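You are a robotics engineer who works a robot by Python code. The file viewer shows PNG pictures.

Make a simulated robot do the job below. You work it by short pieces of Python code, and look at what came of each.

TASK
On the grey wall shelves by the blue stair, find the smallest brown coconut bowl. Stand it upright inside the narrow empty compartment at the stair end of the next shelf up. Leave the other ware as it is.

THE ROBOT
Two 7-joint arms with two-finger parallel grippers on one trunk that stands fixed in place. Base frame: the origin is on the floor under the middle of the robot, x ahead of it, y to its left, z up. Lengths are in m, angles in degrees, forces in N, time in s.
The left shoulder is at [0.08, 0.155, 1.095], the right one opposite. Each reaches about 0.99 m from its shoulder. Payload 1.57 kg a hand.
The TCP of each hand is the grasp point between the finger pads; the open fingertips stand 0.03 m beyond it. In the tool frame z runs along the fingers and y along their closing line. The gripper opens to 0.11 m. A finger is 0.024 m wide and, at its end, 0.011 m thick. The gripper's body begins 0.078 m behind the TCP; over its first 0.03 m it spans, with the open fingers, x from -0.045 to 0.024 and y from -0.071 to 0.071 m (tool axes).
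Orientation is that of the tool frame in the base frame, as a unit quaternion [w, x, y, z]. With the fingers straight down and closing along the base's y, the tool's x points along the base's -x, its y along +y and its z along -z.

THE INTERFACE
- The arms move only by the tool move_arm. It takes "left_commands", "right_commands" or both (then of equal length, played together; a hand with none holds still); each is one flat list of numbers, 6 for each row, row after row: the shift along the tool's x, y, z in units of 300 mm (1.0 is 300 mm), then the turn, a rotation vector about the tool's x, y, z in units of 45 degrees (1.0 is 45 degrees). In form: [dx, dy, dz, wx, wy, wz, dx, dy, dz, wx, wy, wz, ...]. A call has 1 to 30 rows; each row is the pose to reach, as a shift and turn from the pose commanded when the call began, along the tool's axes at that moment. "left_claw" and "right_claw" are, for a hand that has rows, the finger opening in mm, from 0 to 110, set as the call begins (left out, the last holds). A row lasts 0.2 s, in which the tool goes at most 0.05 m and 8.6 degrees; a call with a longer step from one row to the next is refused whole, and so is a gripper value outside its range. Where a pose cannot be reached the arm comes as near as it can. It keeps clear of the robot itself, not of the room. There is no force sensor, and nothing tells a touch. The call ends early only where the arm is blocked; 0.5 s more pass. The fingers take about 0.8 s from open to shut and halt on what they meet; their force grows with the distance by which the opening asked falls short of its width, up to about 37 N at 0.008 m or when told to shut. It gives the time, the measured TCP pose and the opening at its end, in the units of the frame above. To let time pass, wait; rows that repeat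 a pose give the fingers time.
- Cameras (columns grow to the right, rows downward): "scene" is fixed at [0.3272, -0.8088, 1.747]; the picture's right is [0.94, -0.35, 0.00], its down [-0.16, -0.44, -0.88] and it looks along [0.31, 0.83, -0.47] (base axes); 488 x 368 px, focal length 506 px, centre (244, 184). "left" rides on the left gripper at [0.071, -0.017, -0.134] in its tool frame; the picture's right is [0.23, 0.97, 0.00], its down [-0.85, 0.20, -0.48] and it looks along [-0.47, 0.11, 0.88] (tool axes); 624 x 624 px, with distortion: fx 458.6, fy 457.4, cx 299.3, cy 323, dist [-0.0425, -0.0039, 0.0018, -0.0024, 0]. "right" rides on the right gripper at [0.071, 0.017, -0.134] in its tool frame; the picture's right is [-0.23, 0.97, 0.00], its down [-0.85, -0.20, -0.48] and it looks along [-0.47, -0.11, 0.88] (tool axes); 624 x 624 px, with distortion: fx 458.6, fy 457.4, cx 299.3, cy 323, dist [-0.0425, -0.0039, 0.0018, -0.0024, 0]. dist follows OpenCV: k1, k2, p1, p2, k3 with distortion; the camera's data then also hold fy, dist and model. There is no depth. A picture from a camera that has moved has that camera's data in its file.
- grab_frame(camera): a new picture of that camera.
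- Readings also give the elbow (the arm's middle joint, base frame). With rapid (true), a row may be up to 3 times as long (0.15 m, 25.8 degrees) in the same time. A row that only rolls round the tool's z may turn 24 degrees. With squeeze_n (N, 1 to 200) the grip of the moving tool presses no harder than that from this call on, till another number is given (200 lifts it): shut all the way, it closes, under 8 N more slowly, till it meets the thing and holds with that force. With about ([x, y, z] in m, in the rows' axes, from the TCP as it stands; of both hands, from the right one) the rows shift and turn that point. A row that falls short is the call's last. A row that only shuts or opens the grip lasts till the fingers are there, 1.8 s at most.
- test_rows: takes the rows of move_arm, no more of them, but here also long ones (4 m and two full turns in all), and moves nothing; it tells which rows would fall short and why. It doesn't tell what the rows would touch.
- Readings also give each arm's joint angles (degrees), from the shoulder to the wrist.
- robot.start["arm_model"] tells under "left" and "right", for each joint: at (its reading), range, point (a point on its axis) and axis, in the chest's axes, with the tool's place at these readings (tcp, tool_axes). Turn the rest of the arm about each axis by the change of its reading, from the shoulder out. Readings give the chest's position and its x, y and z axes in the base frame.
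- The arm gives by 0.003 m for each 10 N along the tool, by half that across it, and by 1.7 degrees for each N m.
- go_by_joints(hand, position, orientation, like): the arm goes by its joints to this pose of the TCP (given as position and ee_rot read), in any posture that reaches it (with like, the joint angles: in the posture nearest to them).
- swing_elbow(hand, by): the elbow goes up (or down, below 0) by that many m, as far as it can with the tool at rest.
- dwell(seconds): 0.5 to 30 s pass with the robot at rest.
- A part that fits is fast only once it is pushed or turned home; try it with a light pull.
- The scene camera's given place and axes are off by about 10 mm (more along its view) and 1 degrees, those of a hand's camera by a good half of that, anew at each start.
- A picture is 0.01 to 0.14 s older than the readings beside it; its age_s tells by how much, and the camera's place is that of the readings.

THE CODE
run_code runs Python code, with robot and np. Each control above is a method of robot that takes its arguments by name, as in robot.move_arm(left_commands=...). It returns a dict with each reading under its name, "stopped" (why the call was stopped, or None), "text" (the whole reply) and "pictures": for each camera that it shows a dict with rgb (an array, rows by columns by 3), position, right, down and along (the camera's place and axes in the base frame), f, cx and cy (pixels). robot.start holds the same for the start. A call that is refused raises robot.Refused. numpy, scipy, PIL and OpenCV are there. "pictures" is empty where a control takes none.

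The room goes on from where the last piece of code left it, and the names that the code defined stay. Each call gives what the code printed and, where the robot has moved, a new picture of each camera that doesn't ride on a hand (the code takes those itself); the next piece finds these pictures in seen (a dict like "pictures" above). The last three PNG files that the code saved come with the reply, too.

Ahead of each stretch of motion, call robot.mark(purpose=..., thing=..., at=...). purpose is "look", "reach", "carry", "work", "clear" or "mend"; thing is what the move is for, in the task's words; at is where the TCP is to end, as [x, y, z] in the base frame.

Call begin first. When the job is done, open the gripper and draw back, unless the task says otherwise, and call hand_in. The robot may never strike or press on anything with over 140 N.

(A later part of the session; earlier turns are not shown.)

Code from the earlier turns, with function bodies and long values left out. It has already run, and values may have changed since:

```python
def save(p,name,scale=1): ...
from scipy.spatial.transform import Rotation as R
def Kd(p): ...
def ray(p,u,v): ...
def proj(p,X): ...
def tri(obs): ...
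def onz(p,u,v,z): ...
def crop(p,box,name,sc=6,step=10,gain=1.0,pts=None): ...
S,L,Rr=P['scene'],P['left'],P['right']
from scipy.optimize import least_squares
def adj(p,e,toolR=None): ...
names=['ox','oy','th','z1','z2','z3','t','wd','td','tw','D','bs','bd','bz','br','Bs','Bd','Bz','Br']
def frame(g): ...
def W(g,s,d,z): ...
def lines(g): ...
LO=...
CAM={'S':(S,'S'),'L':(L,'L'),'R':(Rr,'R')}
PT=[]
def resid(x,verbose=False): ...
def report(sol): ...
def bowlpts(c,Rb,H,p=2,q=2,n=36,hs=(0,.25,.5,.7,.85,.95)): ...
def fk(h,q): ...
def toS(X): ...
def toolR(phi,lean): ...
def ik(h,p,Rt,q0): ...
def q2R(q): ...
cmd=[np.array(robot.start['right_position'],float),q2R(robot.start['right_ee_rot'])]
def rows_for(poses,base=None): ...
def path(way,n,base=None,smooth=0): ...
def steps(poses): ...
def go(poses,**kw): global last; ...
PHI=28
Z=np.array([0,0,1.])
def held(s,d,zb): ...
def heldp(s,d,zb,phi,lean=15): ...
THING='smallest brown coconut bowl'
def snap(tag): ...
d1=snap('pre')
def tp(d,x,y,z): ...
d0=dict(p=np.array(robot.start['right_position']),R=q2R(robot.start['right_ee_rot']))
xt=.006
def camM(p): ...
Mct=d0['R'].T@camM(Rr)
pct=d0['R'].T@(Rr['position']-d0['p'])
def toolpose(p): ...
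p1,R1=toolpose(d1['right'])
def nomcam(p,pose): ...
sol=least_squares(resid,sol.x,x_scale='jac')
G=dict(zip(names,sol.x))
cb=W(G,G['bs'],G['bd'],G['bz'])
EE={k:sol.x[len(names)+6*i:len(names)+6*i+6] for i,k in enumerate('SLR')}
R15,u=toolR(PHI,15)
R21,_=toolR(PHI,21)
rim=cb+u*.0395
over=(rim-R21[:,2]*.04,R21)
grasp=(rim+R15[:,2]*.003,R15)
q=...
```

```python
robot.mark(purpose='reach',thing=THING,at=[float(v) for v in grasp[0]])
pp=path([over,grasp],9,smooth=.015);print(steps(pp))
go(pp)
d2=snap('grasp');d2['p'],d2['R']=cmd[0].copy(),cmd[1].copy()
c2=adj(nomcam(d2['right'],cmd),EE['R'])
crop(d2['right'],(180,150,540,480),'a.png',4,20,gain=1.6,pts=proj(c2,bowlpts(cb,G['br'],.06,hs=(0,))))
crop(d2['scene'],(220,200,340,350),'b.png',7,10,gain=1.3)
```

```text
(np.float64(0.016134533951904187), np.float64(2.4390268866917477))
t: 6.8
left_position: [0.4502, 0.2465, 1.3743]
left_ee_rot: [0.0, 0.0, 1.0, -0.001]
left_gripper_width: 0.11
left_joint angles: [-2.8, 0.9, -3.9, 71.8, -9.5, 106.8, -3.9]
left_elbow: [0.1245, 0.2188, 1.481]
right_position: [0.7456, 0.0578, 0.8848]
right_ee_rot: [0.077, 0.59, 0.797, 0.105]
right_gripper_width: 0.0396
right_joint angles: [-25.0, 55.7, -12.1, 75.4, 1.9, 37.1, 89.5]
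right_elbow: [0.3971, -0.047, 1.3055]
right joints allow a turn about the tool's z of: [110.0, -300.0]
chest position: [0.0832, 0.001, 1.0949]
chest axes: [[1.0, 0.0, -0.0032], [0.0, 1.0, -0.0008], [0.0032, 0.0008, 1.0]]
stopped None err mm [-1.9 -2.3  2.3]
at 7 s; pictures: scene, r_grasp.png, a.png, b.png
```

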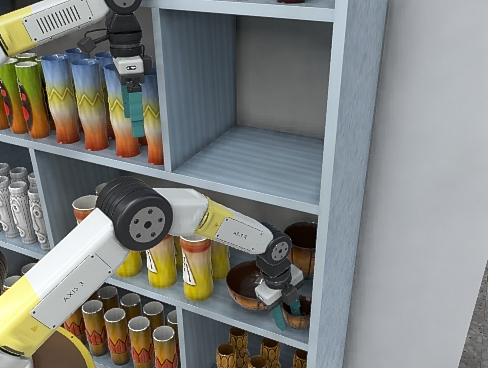

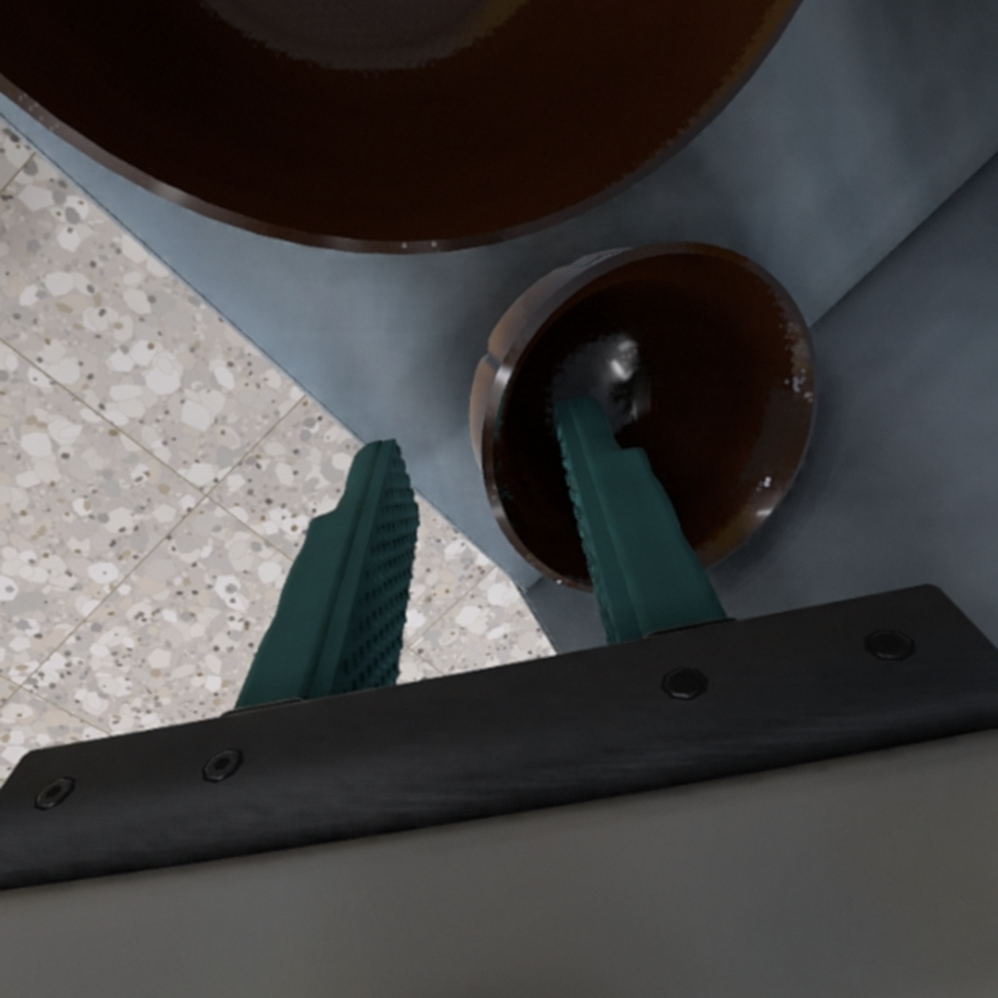

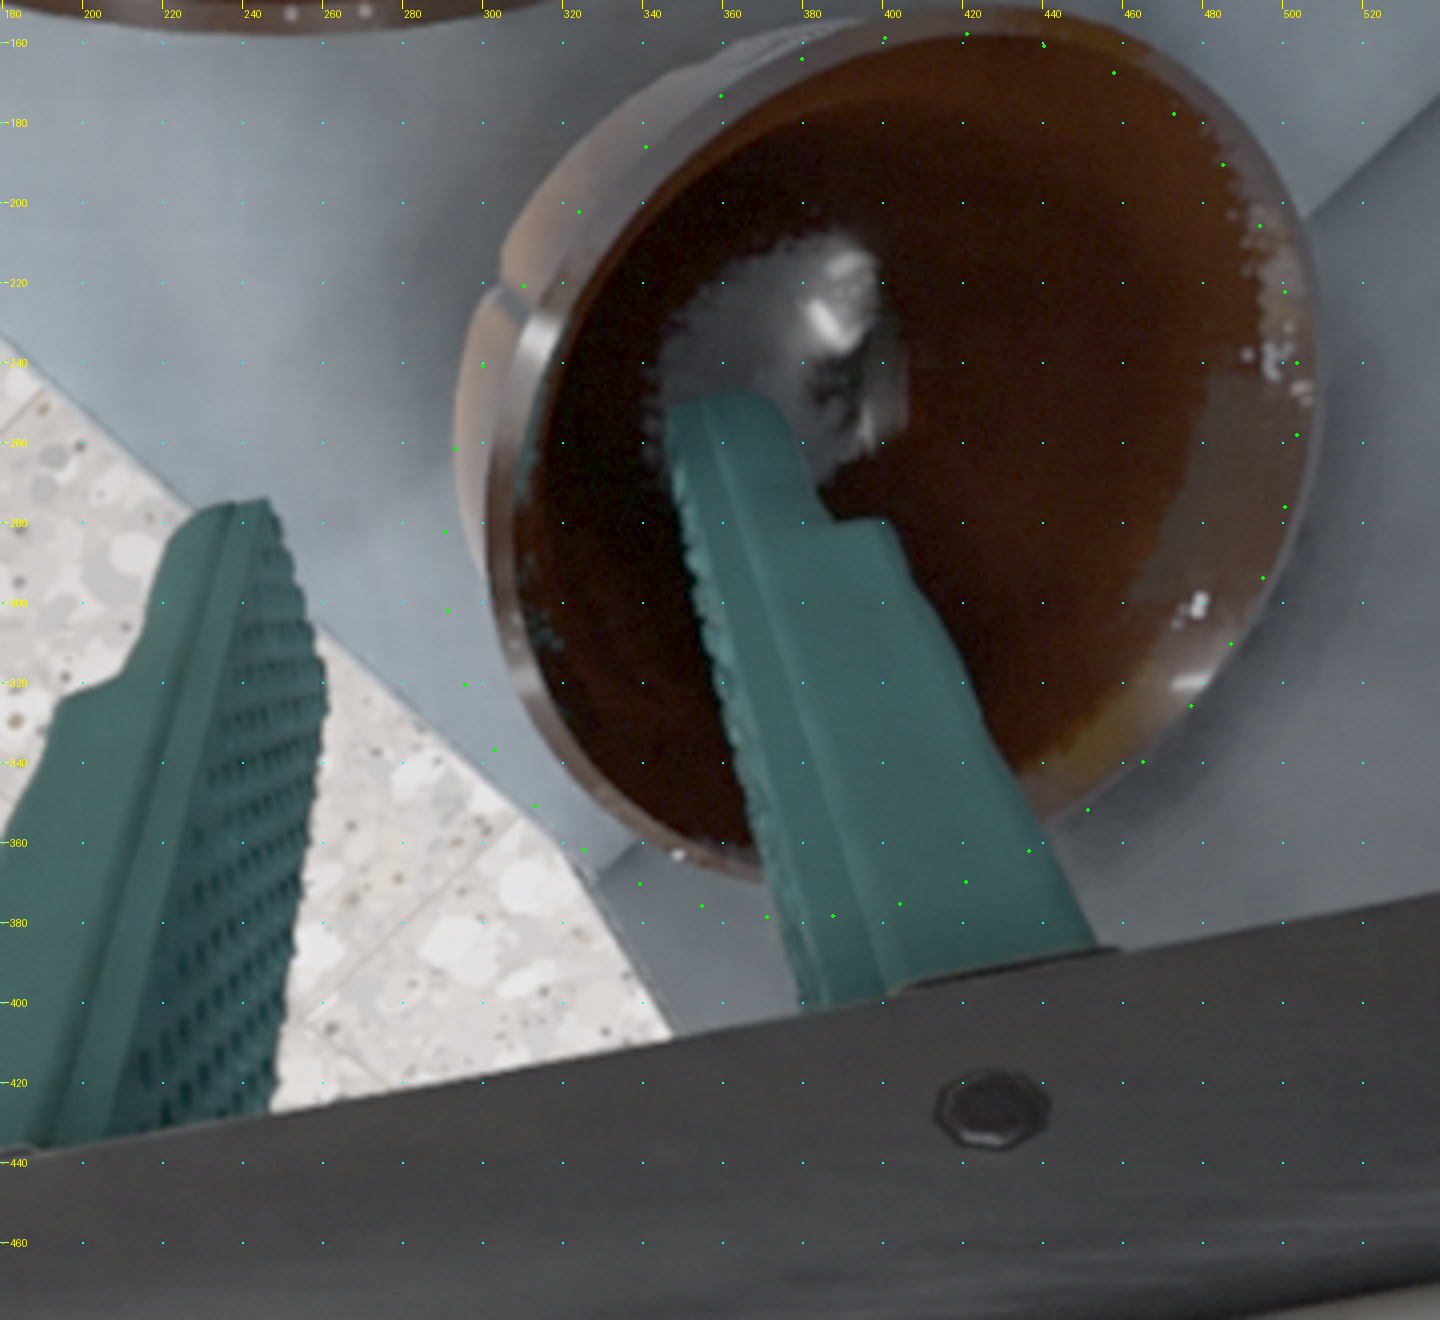

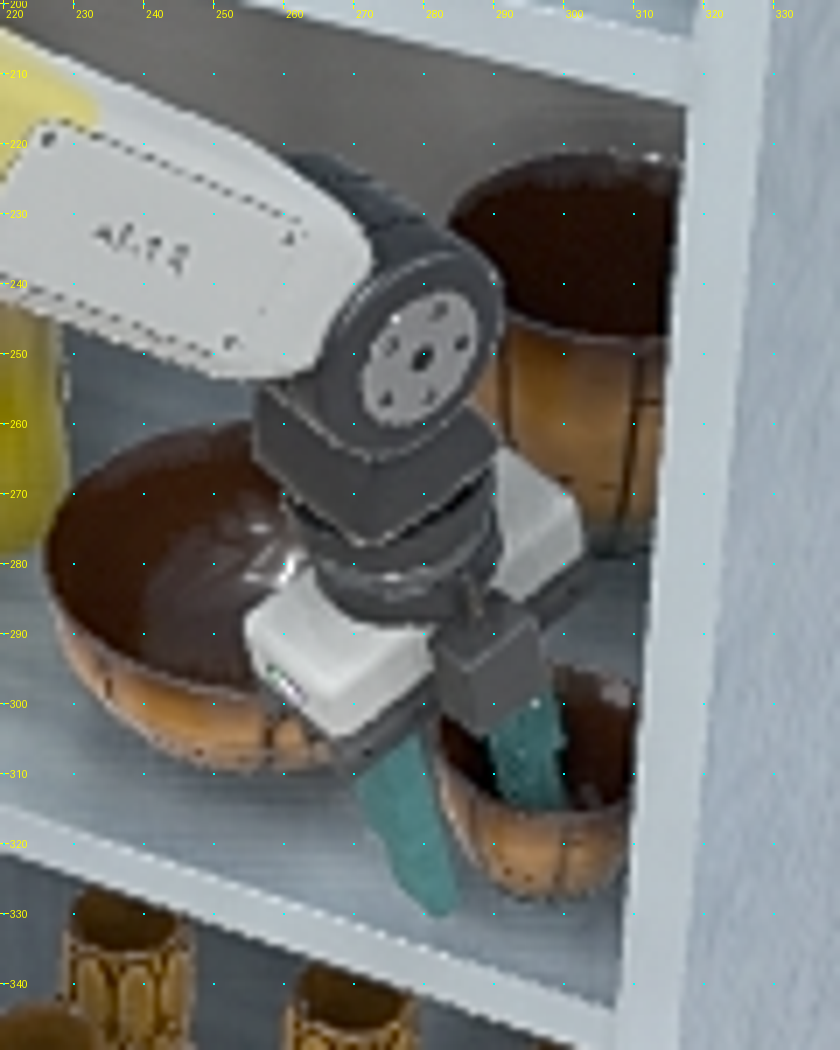

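```python
def fitrim(cam,pts,c0,n0,rad,fixn=False):
    t=np.linspace(0,2*np.pi,1441)
    e1=np.cross(n0,[1,0,0.]);e1/=np.linalg.norm(e1);e2=np.cross(n0,e1)
    def circ(x):
        Q=R.from_rotvec((x[3]*e1+x[4]*e2) if not fixn else np.zeros(3)).as_matrix()
        return x[:3]+rad*(np.outer(np.cos(t),Q@e1)+np.outer(np.sin(t),Q@e2)),Q@n0
    def f(x):
        X,_=circ(x);e=[]
        for cm,ps in zip(cam,pts):
            uv=proj(cm,X)
            for pt in ps:
                pt=np.array(pt,float);i=np.argmin(np.linalg.norm(uv[:-1]-pt,axis=1));tt=uv[i+1]-uv[i-1 if i else -2];e.append((pt-uv[i])@np.array([tt[1],-tt[0]])/np.linalg.norm(tt))
        return np.r_[e,x[3:]*.1]
    s=least_squares(f,np.r_[c0,0,0],x_scale=[.001]*3+[.01]*2);return s.x[:3],circ(s.x)[1],s.fun[:-2].round(1)
rp=[(430,151),(460,157),(485,175),(505,204),(511,245),(506,280),(492,310),(470,335),(442,354),(370,370),(345,363),(320,340),(305,310),(300.5,280),(306,243),(325,208),(360,171),(395,155)]
for fx in (True,False):
    c,nn,e=fitrim([c2],[rp],cb,Z,G['br'],fx);print(c.round(4),nn.round(3),e,'tool',(cmd[1].T@(c-cmd[0])).round(4),'plan',(cmd[1].T@(cb-cmd[0])).round(4),'shift',(cmd[1].T@(c-cb)).round(4))
    if fx:c_pre=c;n_pre=nn
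    else:n_free0=nn;c_free0=c
print(proj(c2,[tp(d2,0,0,0),tp(d2,0,0,.03),tp(d2,0,0,-.003)]))
```

```text
[0.788  0.0738 0.8843] [0. 0. 1.] [ 0.4 -0.4  0.6 -0.3  0.5 -0.9 -1.1  0.3  2.1  0.  -1.5  0.3  0.6  0.1
 -0.6  0.8 -0.7  0.1] tool [0.0012 0.0418 0.0094] plan [-0.      0.0382  0.0072] shift [0.0012 0.0037 0.0021]
[0.788  0.0738 0.8843] [-0.001 -0.004  1.   ] [ 0.3 -0.4  0.7 -0.1  0.6 -0.9 -1.2  0.2  1.9 -0.1 -1.5  0.4  0.7  0.2
 -0.6  0.8 -0.8 -0.1] tool [0.0012 0.0418 0.0093] plan [-0.      0.0382  0.0072] shift [0.0012 0.0036 0.0021]
[[298.67547205 310.00744805]
 [299.09102697 276.706231  ]
 [298.62548551 313.95353583]]
at 7 s; pictures: none, as the robot has not moved
```

```python
gp=(cmd[0]+cmd[1]@np.array([.001,.0033,.002]),cmd[1].copy())
robot.mark(purpose='reach',thing=THING,at=[float(v) for v in gp[0]])
go([gp]*5,right_claw=0,squeeze_n=25)
d3=snap('shut');d3['p'],d3['R']=cmd[0].copy(),cmd[1].copy()
c3=adj(nomcam(d3['right'],cmd),EE['R'])
crop(d3['right'],(220,110,540,420),'a.png',4,20,gain=1.6,pts=proj(c3,bowlpts(c_pre,G['br'],.06,hs=(0,))))
crop(d3['scene'],(240,250,330,345),'b.png',10,10,gain=1.3)
```

```text
t: 8.3
left_position: [0.4505, 0.2473, 1.3743]
left_ee_rot: [0.0, 0.0, 1.0, -0.001]
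left_gripper_width: 0.11
left_joint angles: [-2.8, 0.9, -3.9, 71.8, -9.5, 106.8, -3.9]
left_elbow: [0.1245, 0.2188, 1.481]
right_position: [0.7497, 0.0612, 0.8852]
right_ee_rot: [0.076, 0.589, 0.798, 0.103]
right_gripper_width: 0.0174
right_joint angles: [-25.0, 56.5, -12.2, 73.8, 1.9, 38.2, 89.7]
right_elbow: [0.3981, -0.0456, 1.2989]
right joints allow a turn about the tool's z of: [110.0, -300.0]
chest position: [0.0832, 0.0011, 1.0949]
chest axes: [[1.0, 0.0, -0.0032], [0.0, 1.0, -0.0008], [0.0032, 0.0008, 1.0]]
stopped None err mm [-1.  -0.9  3.8]
at 8 s; pictures: scene, r_shut.png, a.png, b.png
```

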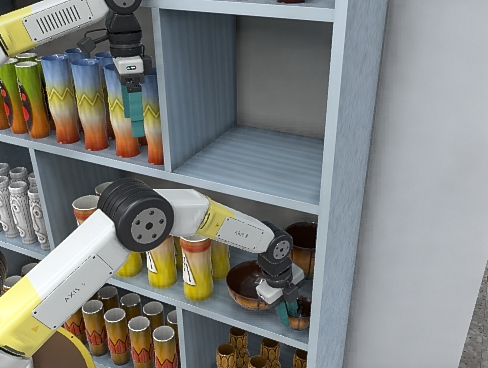

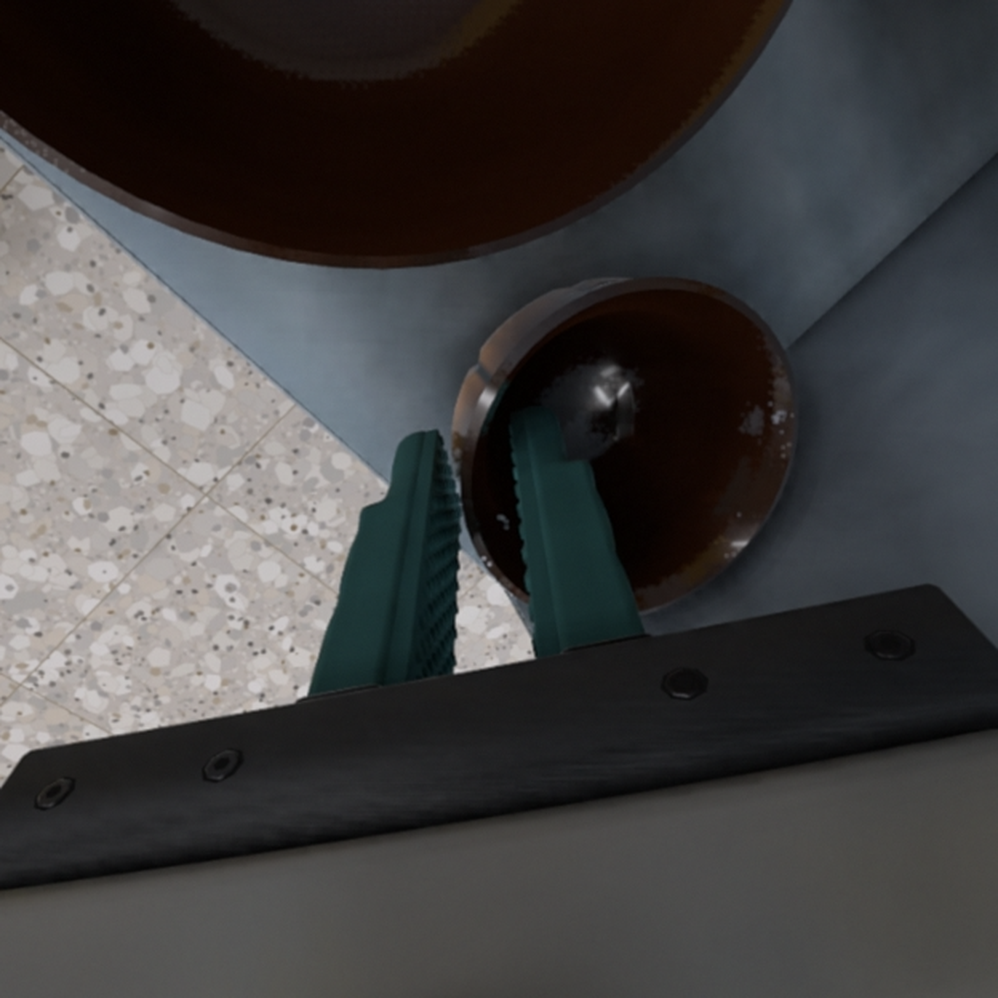

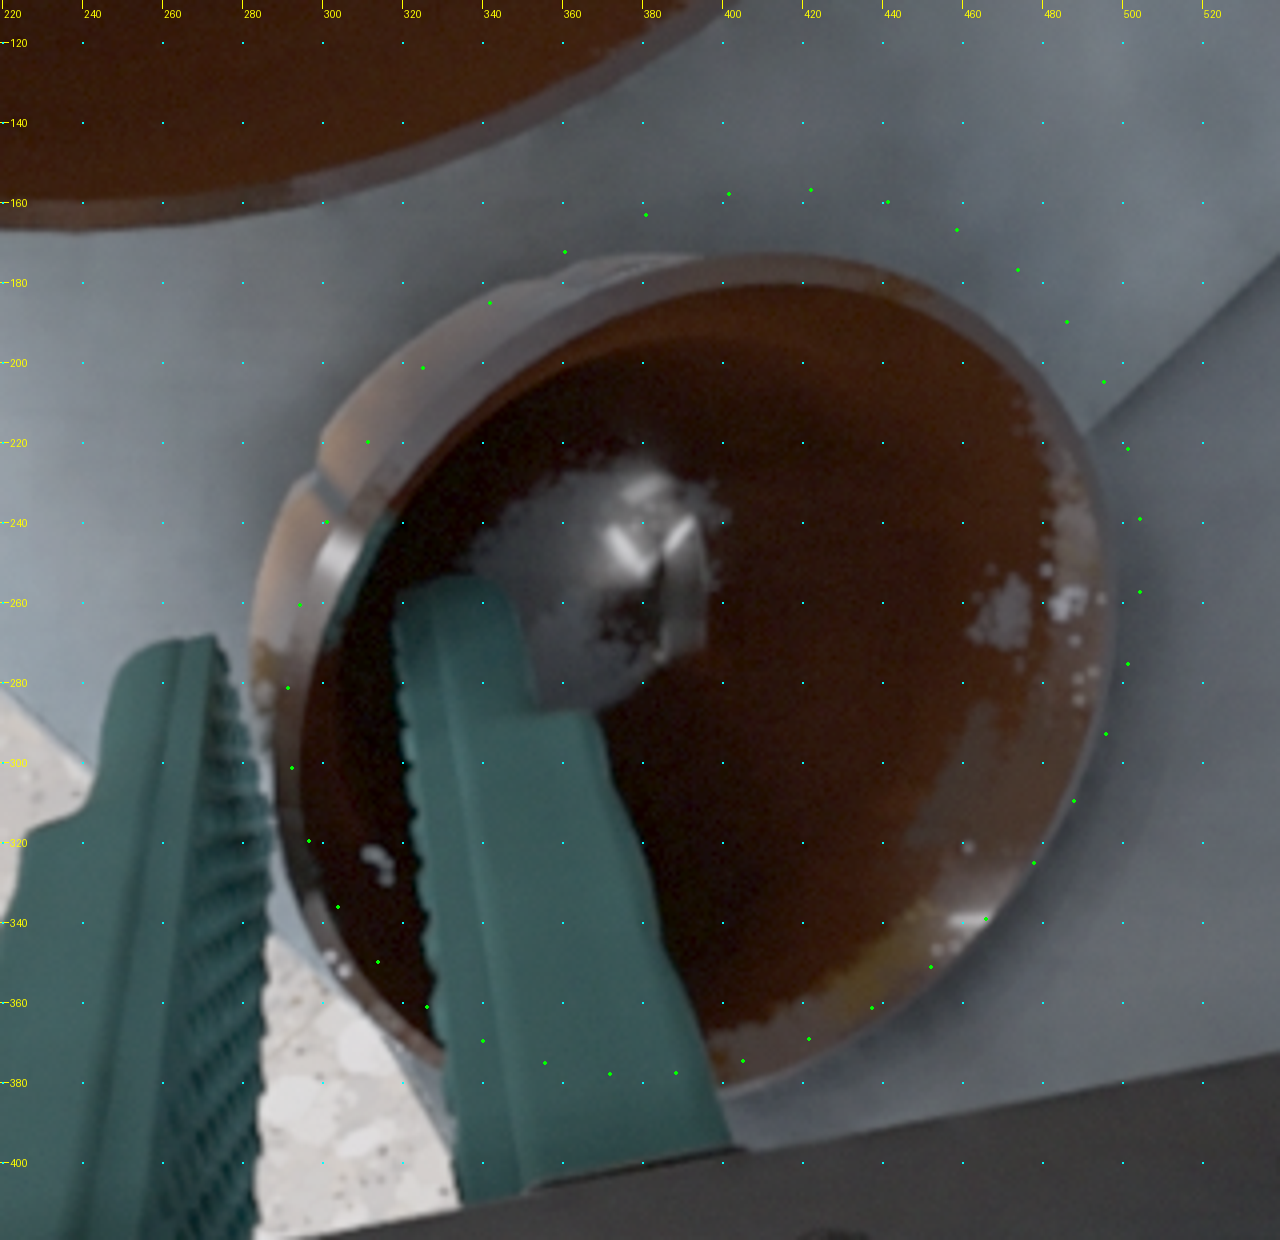

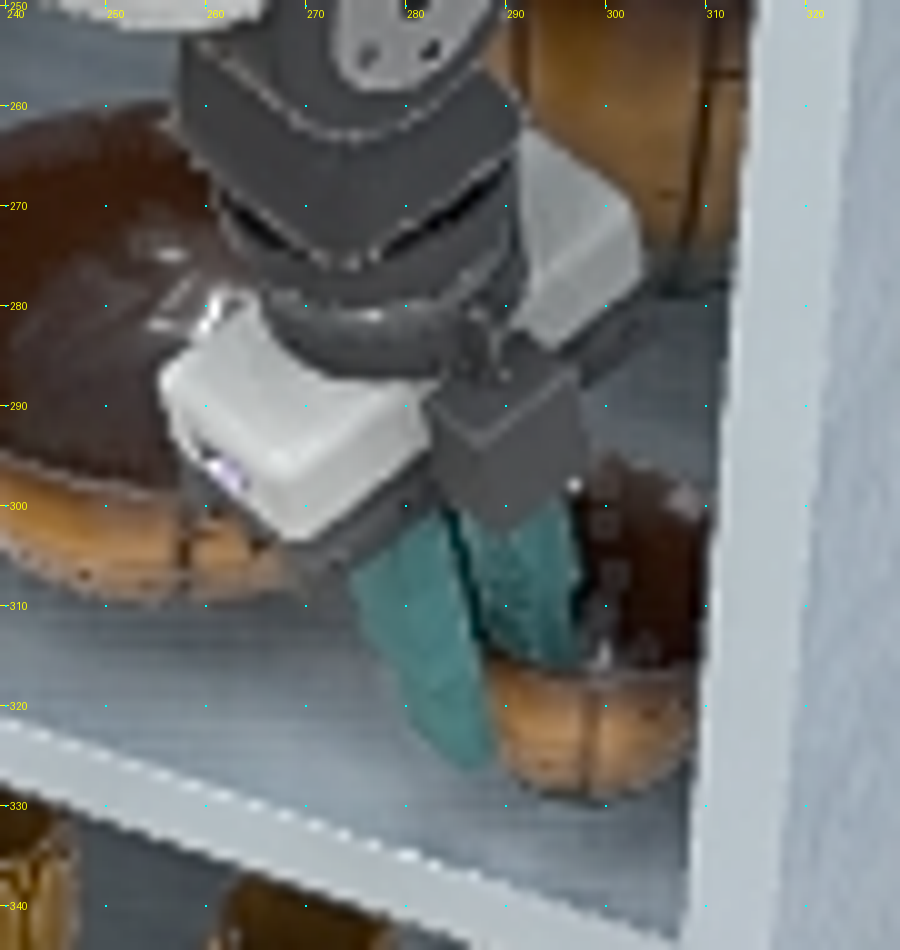

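```python
import time;time.sleep(1.0)
d4=snap('shut2');print(d4['right']['age_s'],toolpose(d4['right'])[0],toolpose(d3['right'])[0],toolpose(d2['right'])[0],cmd[0])
crop(d4['right'],(220,110,540,420),'a.png',4,20,gain=1.6)
crop(d4['scene'],(240,250,330,345),'b.png',10,10,gain=1.3)
```

```text
0.042 [0.75176637 0.05968746 0.8840661 ] [0.75176637 0.05968746 0.8840661 ] [0.74833605 0.05685937 0.88419867] [0.75070253 0.06213702 0.88138586]
at 8 s; pictures: r_shut2.png, a.png, b.png
```

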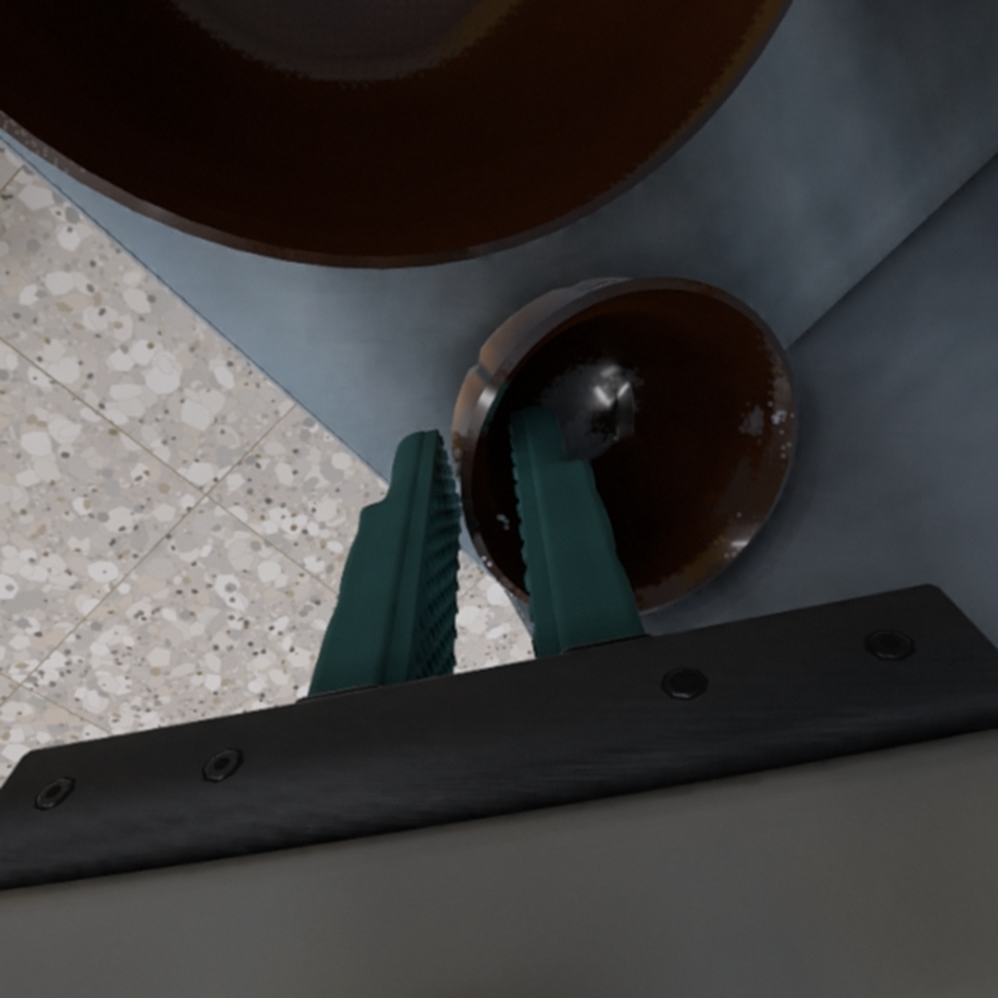

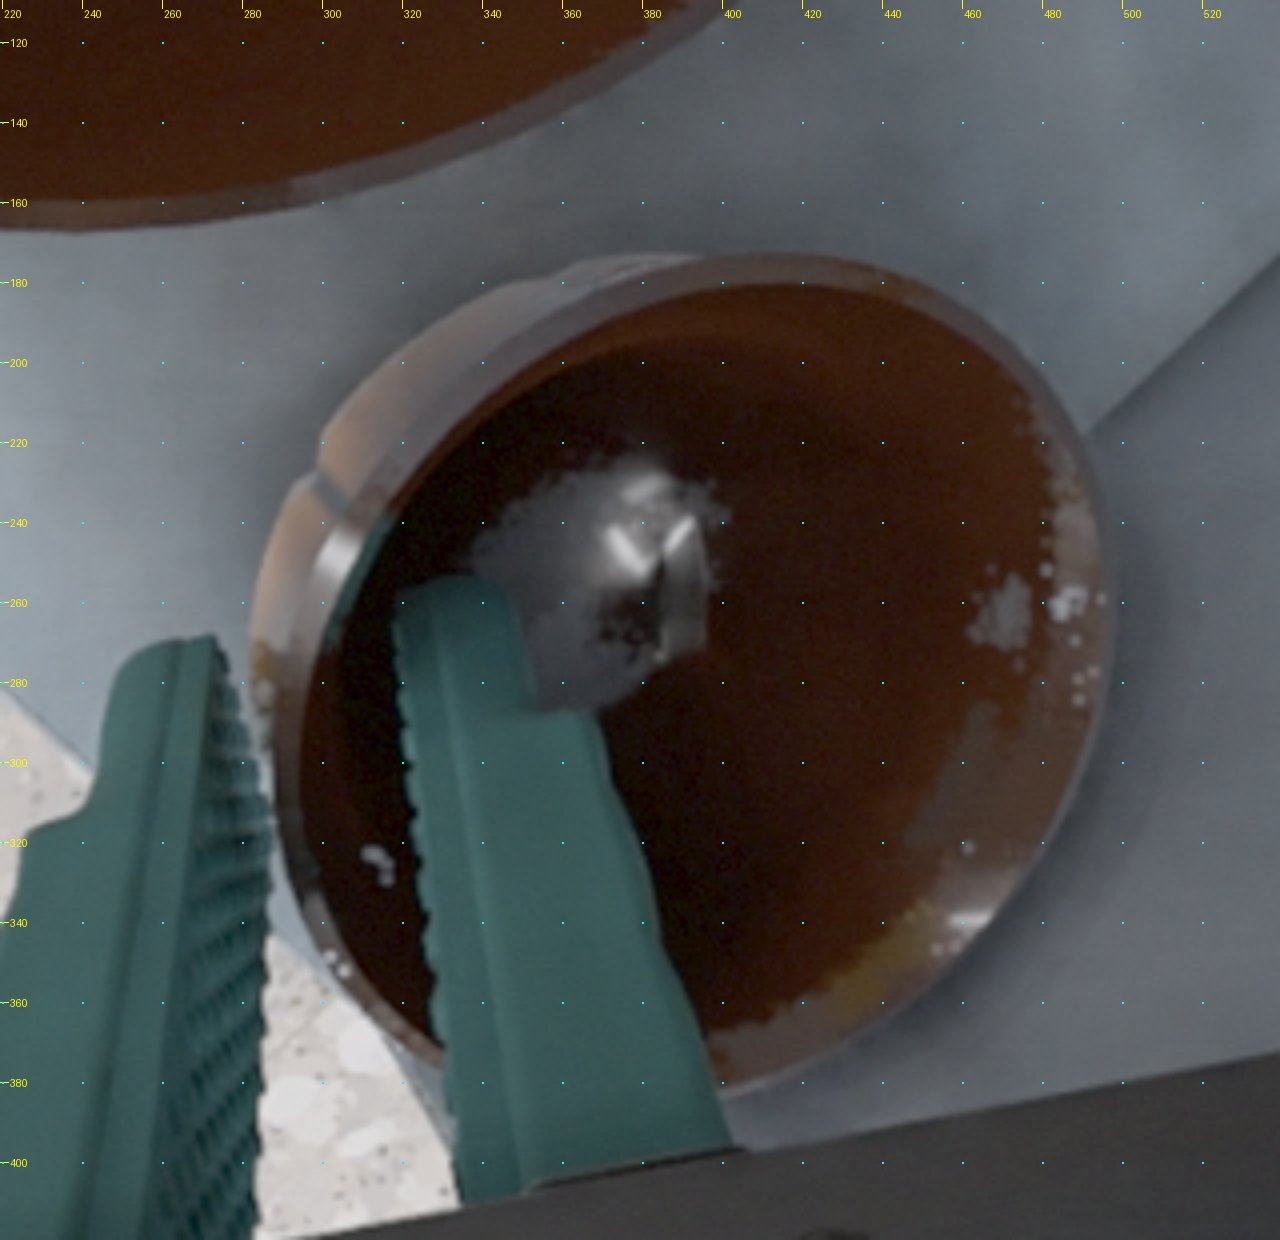

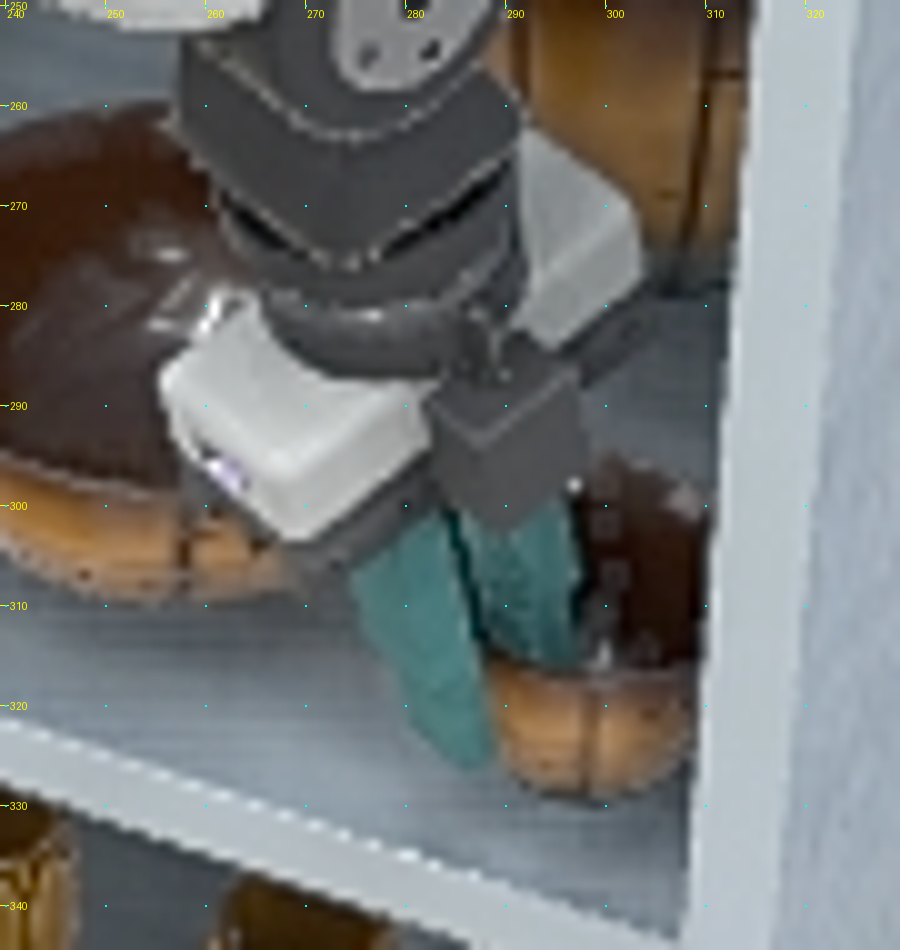

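```python
rp=[(412,172.5),(440,176),(470,193),(490,218),(498.5,258),(493,295),(478,325),(460,348),(430,370),(402,382),(328,375),(305,354),(293,330),(287.5,300),(293,266),(310,236),(340,204),(375,181)]
c,nn,e=fitrim([c3],[rp],c_pre,Z,G['br']);print('tool',(cmd[1].T@(c-cmd[0])).round(4),(cmd[1].T@nn).round(3),nn.round(3),e)
R20,_=toolR(PHI,20)
piv=np.array([0,0,.025])
pc=cmd[0]+cmd[1]@piv+Z*.02+u*.012
lift=(pc-R20@piv,R20)
robot.mark(purpose='carry',thing=THING,at=[float(v) for v in lift[0]])
go(path([lift],5))
d5=snap('lift');d5['p'],d5['R']=cmd[0].copy(),cmd[1].copy()
crop(d5['right'],(220,110,540,420),'a.png',4,20,gain=1.6)
crop(d5['scene'],(240,250,330,345),'b.png',10,10,gain=1.3)
```

```text
tool [-0.0043  0.0362  0.0072] [-0.042  0.26  -0.965] [ 0.014 -0.04   0.999] [-1.  -0.6  0.6  0.1  0.5 -0.3 -0.1 -0.6  0.2  0.1  0.1  0.4  0.4 -1.
 -1.4  0.9  1.9 -0.3]
t: 9.7
left_position: [0.4507, 0.2472, 1.3742]
left_ee_rot: [0.0, 0.0, 1.0, -0.001]
left_gripper_width: 0.11
left_joint angles: [-2.8, 0.9, -3.9, 71.8, -9.5, 106.8, -3.9]
left_elbow: [0.1245, 0.2188, 1.481]
right_position: [0.736, 0.0569, 0.9022]
right_ee_rot: [0.103, 0.584, 0.793, 0.139]
right_gripper_width: 0.0161
right_joint angles: [-26.4, 51.0, -12.9, 83.4, 1.7, 29.0, 89.7]
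right_elbow: [0.3778, -0.055, 1.3319]
right joints allow a turn about the tool's z of: [120.0, -310.0]
chest position: [0.0832, 0.001, 1.0949]
chest axes: [[1.0, 0.0, -0.0032], [0.0, 1.0, -0.0008], [0.0032, 0.0008, 1.0]]
stopped None err mm [-1.2 -1.1  1.5]
at 10 s; pictures: scene, r_lift.png, a.png, b.png
```

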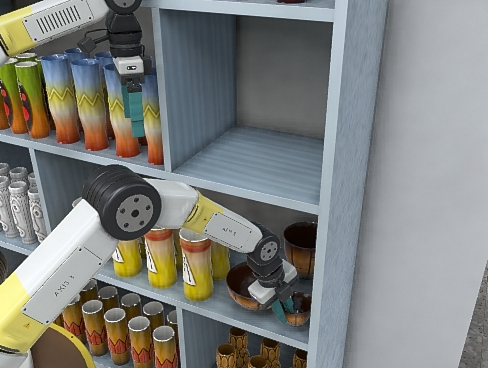

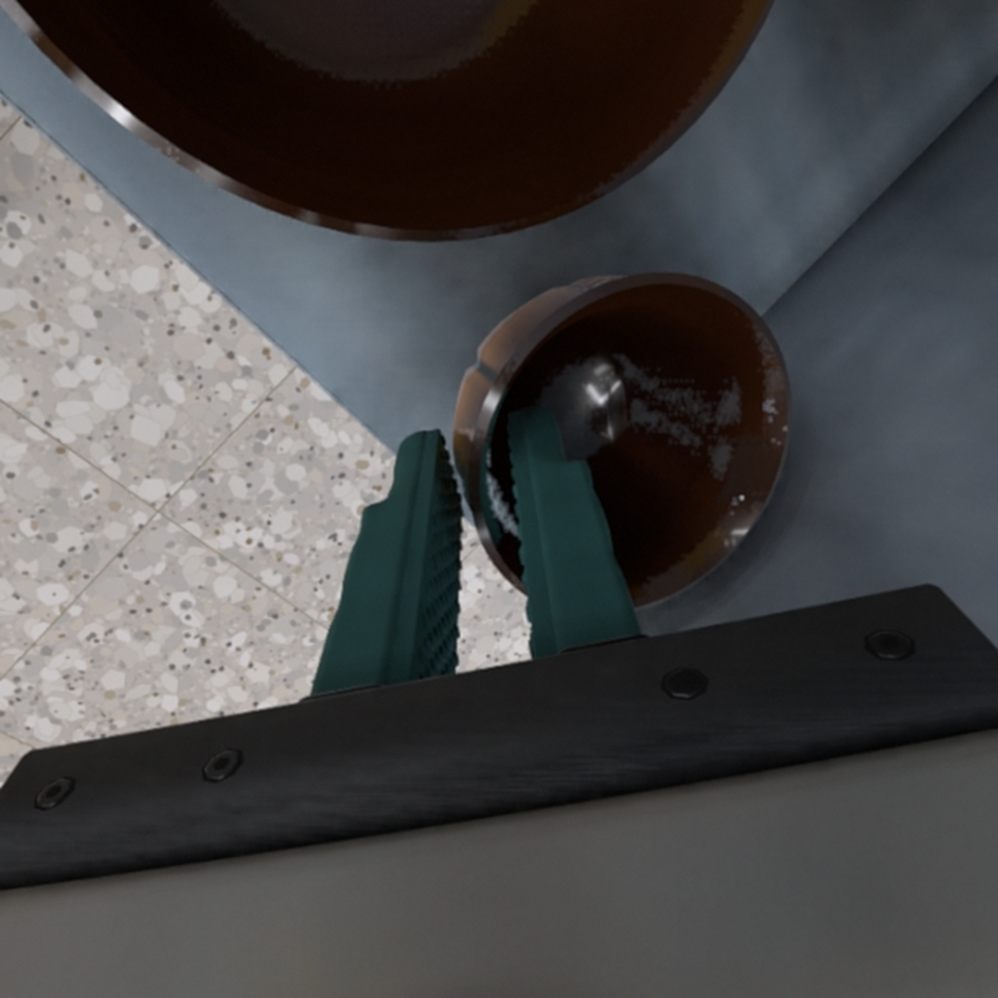

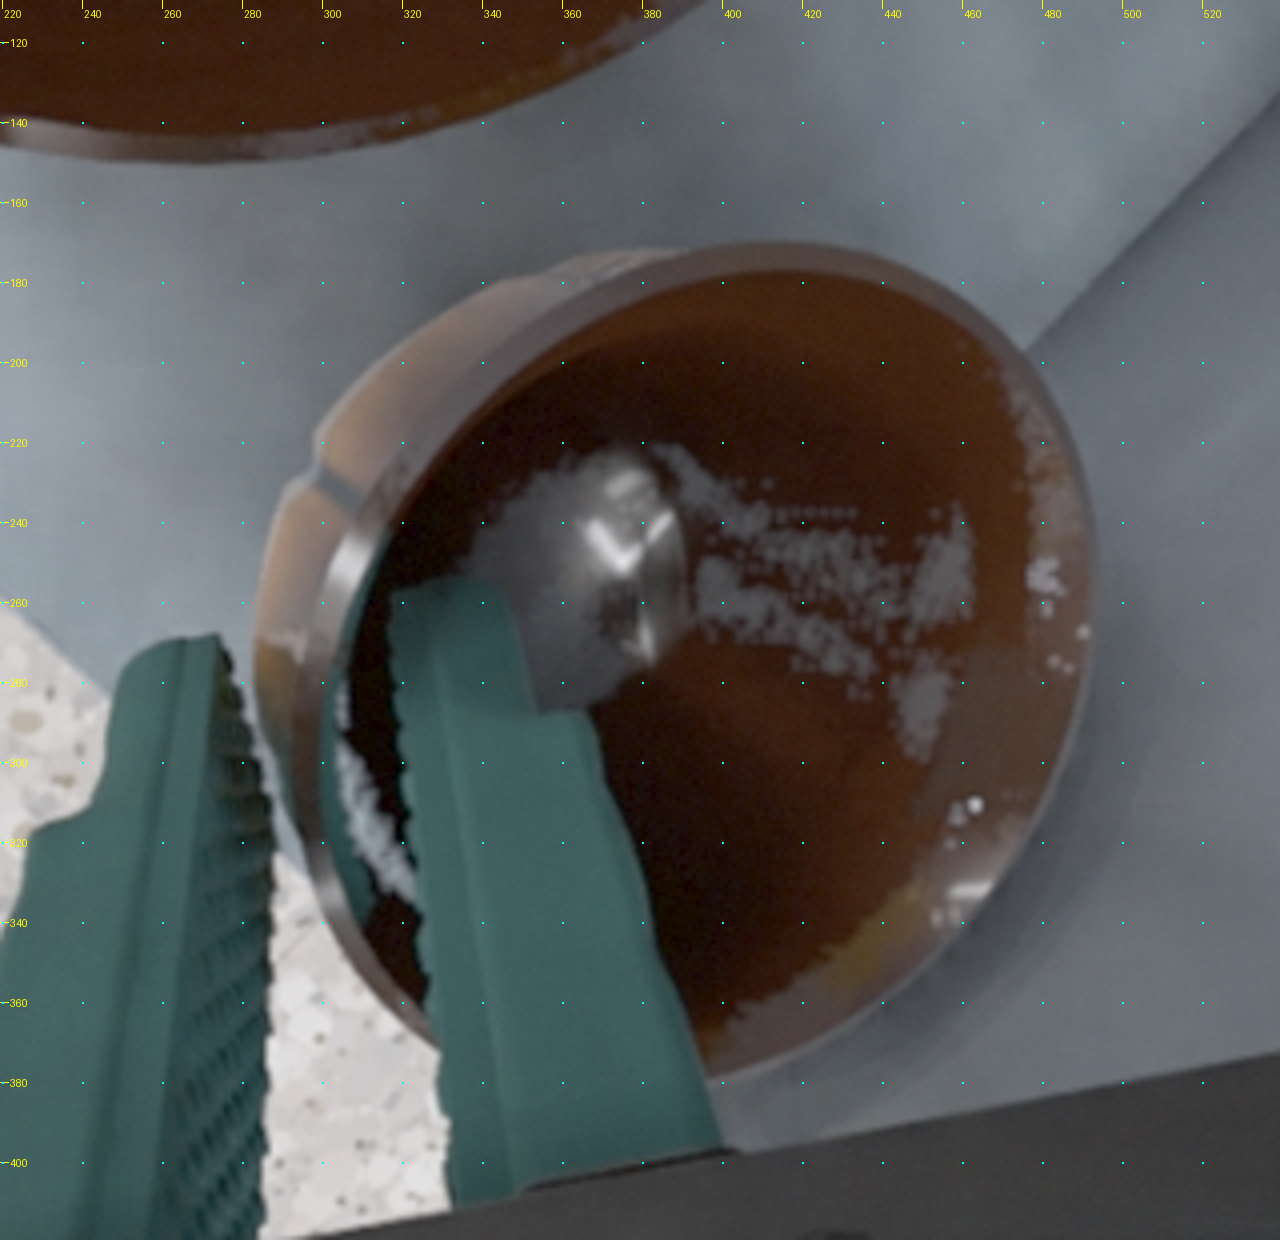

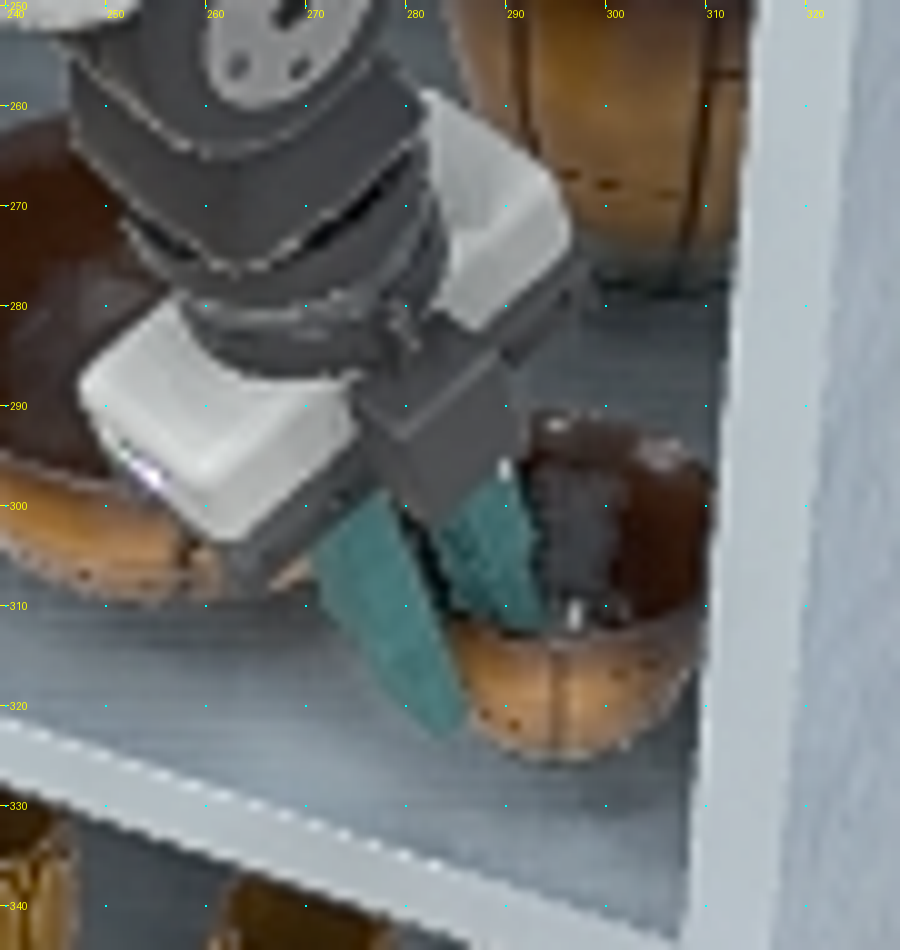

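```python
c5=adj(nomcam(d5['right'],cmd),EE['R'])
rp=[(415,169.5),(440,173),(465,186),(485,211),(493.7,252),(489,290),(476,322),(460,344),(430,367),(398,379.5),(328,371),(310,354),(298,330),(292.7,300),(297,268),(312,238),(340,204),(375,179)]
c,nn,e=fitrim([c5],[rp],cmd[0]+cmd[1]@np.array([-.004,.036,.008]),Z,G['br'])
bc=cmd[1].T@(c-cmd[0]);bn=cmd[1].T@nn
print('tool',bc.round(4),bn.round(3),'lean',np.degrees(np.arctan2(bn[1],-bn[2])),'world n',nn.round(3),e,toS(c))
H=G['bz']-G['z1']
def heldq(s,d,zb,phi,lean=20):
    Rt,_=toolR(phi,lean);return (W(G,s,d,zb+H)-Rt@bc,Rt)
out1=heldq(-.075,-.075,.875,28)
for s,d,phi in [(-.2,.09,15),(-.2,.10,15),(-.19,.09,20),(-.2,.095,10)]:
    rt=[out1,heldq(s+.02,-.085,G['z2']+.02,phi),heldq(s,d,G['z2']+.014,phi),heldq(s,d,G['z2'],phi)]
    print(s,d,phi,robot.test_rows(right_commands=rows_for(rt))['text'])
```

```text
tool [-0.0041  0.0373  0.0093] [-0.031  0.322 -0.946] lean 18.81967735334706 world n [-0.01  -0.036  0.999] [-0.7 -0.5 -0.3  0.2  1.5  0.6 -1.1 -1.6 -0.1  1.3  0.2  0.   0.1 -0.9
 -1.2  1.   1.6 -0.1] [-0.05025577  0.04529608  0.90474207]
-0.2 0.09 15 every row is in reach
-0.2 0.1 15 every row is in reach
-0.19 0.09 20 every row is in reach
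-0.2 0.095 10 every row is in reach
at 10 s; pictures: scene
```

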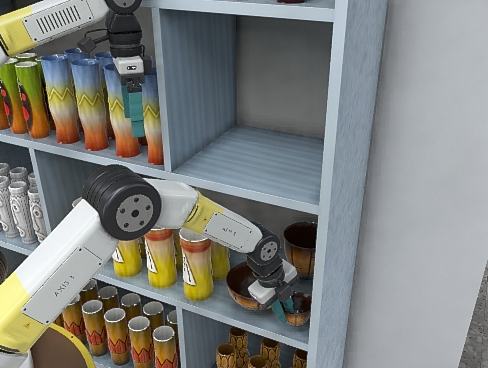

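```python
z2=G['z2']
way=[heldq(-.068,-.085,.86,28),heldq(-.145,-.09,z2+.028,20),heldq(-.19,.095,z2+.016,15)]
pp=path(way,28,smooth=.05);print(steps(pp))
for p,Rt in pp[::2]+[pp[-1]]:print(toS(p+Rt@bc-Z*H).round(3),'cam',toS(p+Rt@np.array([.095,.017,-.134])).round(3))
t=robot.test_rows(right_commands=rows_for(pp))['text'];print(t)
if 'every row' in t:
    robot.mark(purpose='carry',thing=THING,at=[float(v) for v in heldq(-.19,.095,z2,15)[0]])
    go(pp)
    d6=snap('hover');d6['p'],d6['R']=cmd[0].copy(),cmd[1].copy()
    crop(d6['right'],(220,110,540,420),'a.png',4,20,gain=1.6)
    crop(d6['scene'],(150,0,350,220),'b.png',5,10,gain=1.3)
```

```text
(np.float64(0.03625982298272715), np.float64(0.8153923917509914))
[-0.051  0.037  0.847] cam [-0.171  0.024  1.033]
[-0.055  0.012  0.849] cam [-0.174 -0.002  1.036]
[-0.06  -0.026  0.854] cam [-0.179 -0.04   1.04 ]
[-0.067 -0.067  0.867] cam [-0.187 -0.081  1.053]
[-0.078 -0.086  0.909] cam [-0.197 -0.101  1.096]
[-0.091 -0.086  0.974] cam [-0.21  -0.105  1.161]
[-0.105 -0.087  1.044] cam [-0.223 -0.109  1.231]
[-0.119 -0.088  1.116] cam [-0.237 -0.113  1.302]
[-0.133 -0.089  1.185] cam [-0.25  -0.117  1.372]
[-0.147 -0.074  1.233] cam [-0.263 -0.104  1.42 ]
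[-0.161 -0.025  1.24 ] cam [-0.276 -0.059  1.427]
[-0.173  0.024  1.237] cam [-0.287 -0.013  1.424]
[-0.182  0.062  1.234] cam [-0.296  0.023  1.421]
[-0.188  0.087  1.233] cam [-0.302  0.047  1.42 ]
[-0.19   0.095  1.232] cam [-0.303  0.055  1.419]
every row is in reach
t: 16.1
left_position: [0.4506, 0.2476, 1.3742]
left_ee_rot: [0.0, 0.0, 1.0, -0.001]
left_gripper_width: 0.11
left_joint angles: [-2.8, 1.0, -3.9, 71.7, -9.5, 106.8, -3.9]
left_elbow: [0.1245, 0.2188, 1.481]
right_position: [0.6743, 0.1837, 1.2896]
right_ee_rot: [0.088, 0.493, 0.853, 0.149]
right_gripper_width: 0.016
right_joint angles: [-38.0, 44.5, -10.9, 32.3, -0.5, 88.3, 89.9]
right_elbow: [0.3191, -0.0176, 1.3732]
right joints allow a turn about the tool's z of: [90.0, -270.0]
chest position: [0.0831, 0.0013, 1.0949]
chest axes: [[1.0, 0.0, -0.0031], [0.0, 1.0, -0.001], [0.0031, 0.001, 1.0]]
stopped None err mm [-1.8  0.1  2.2]
at 16 s; pictures: scene, r_hover.png, a.png, b.png
```

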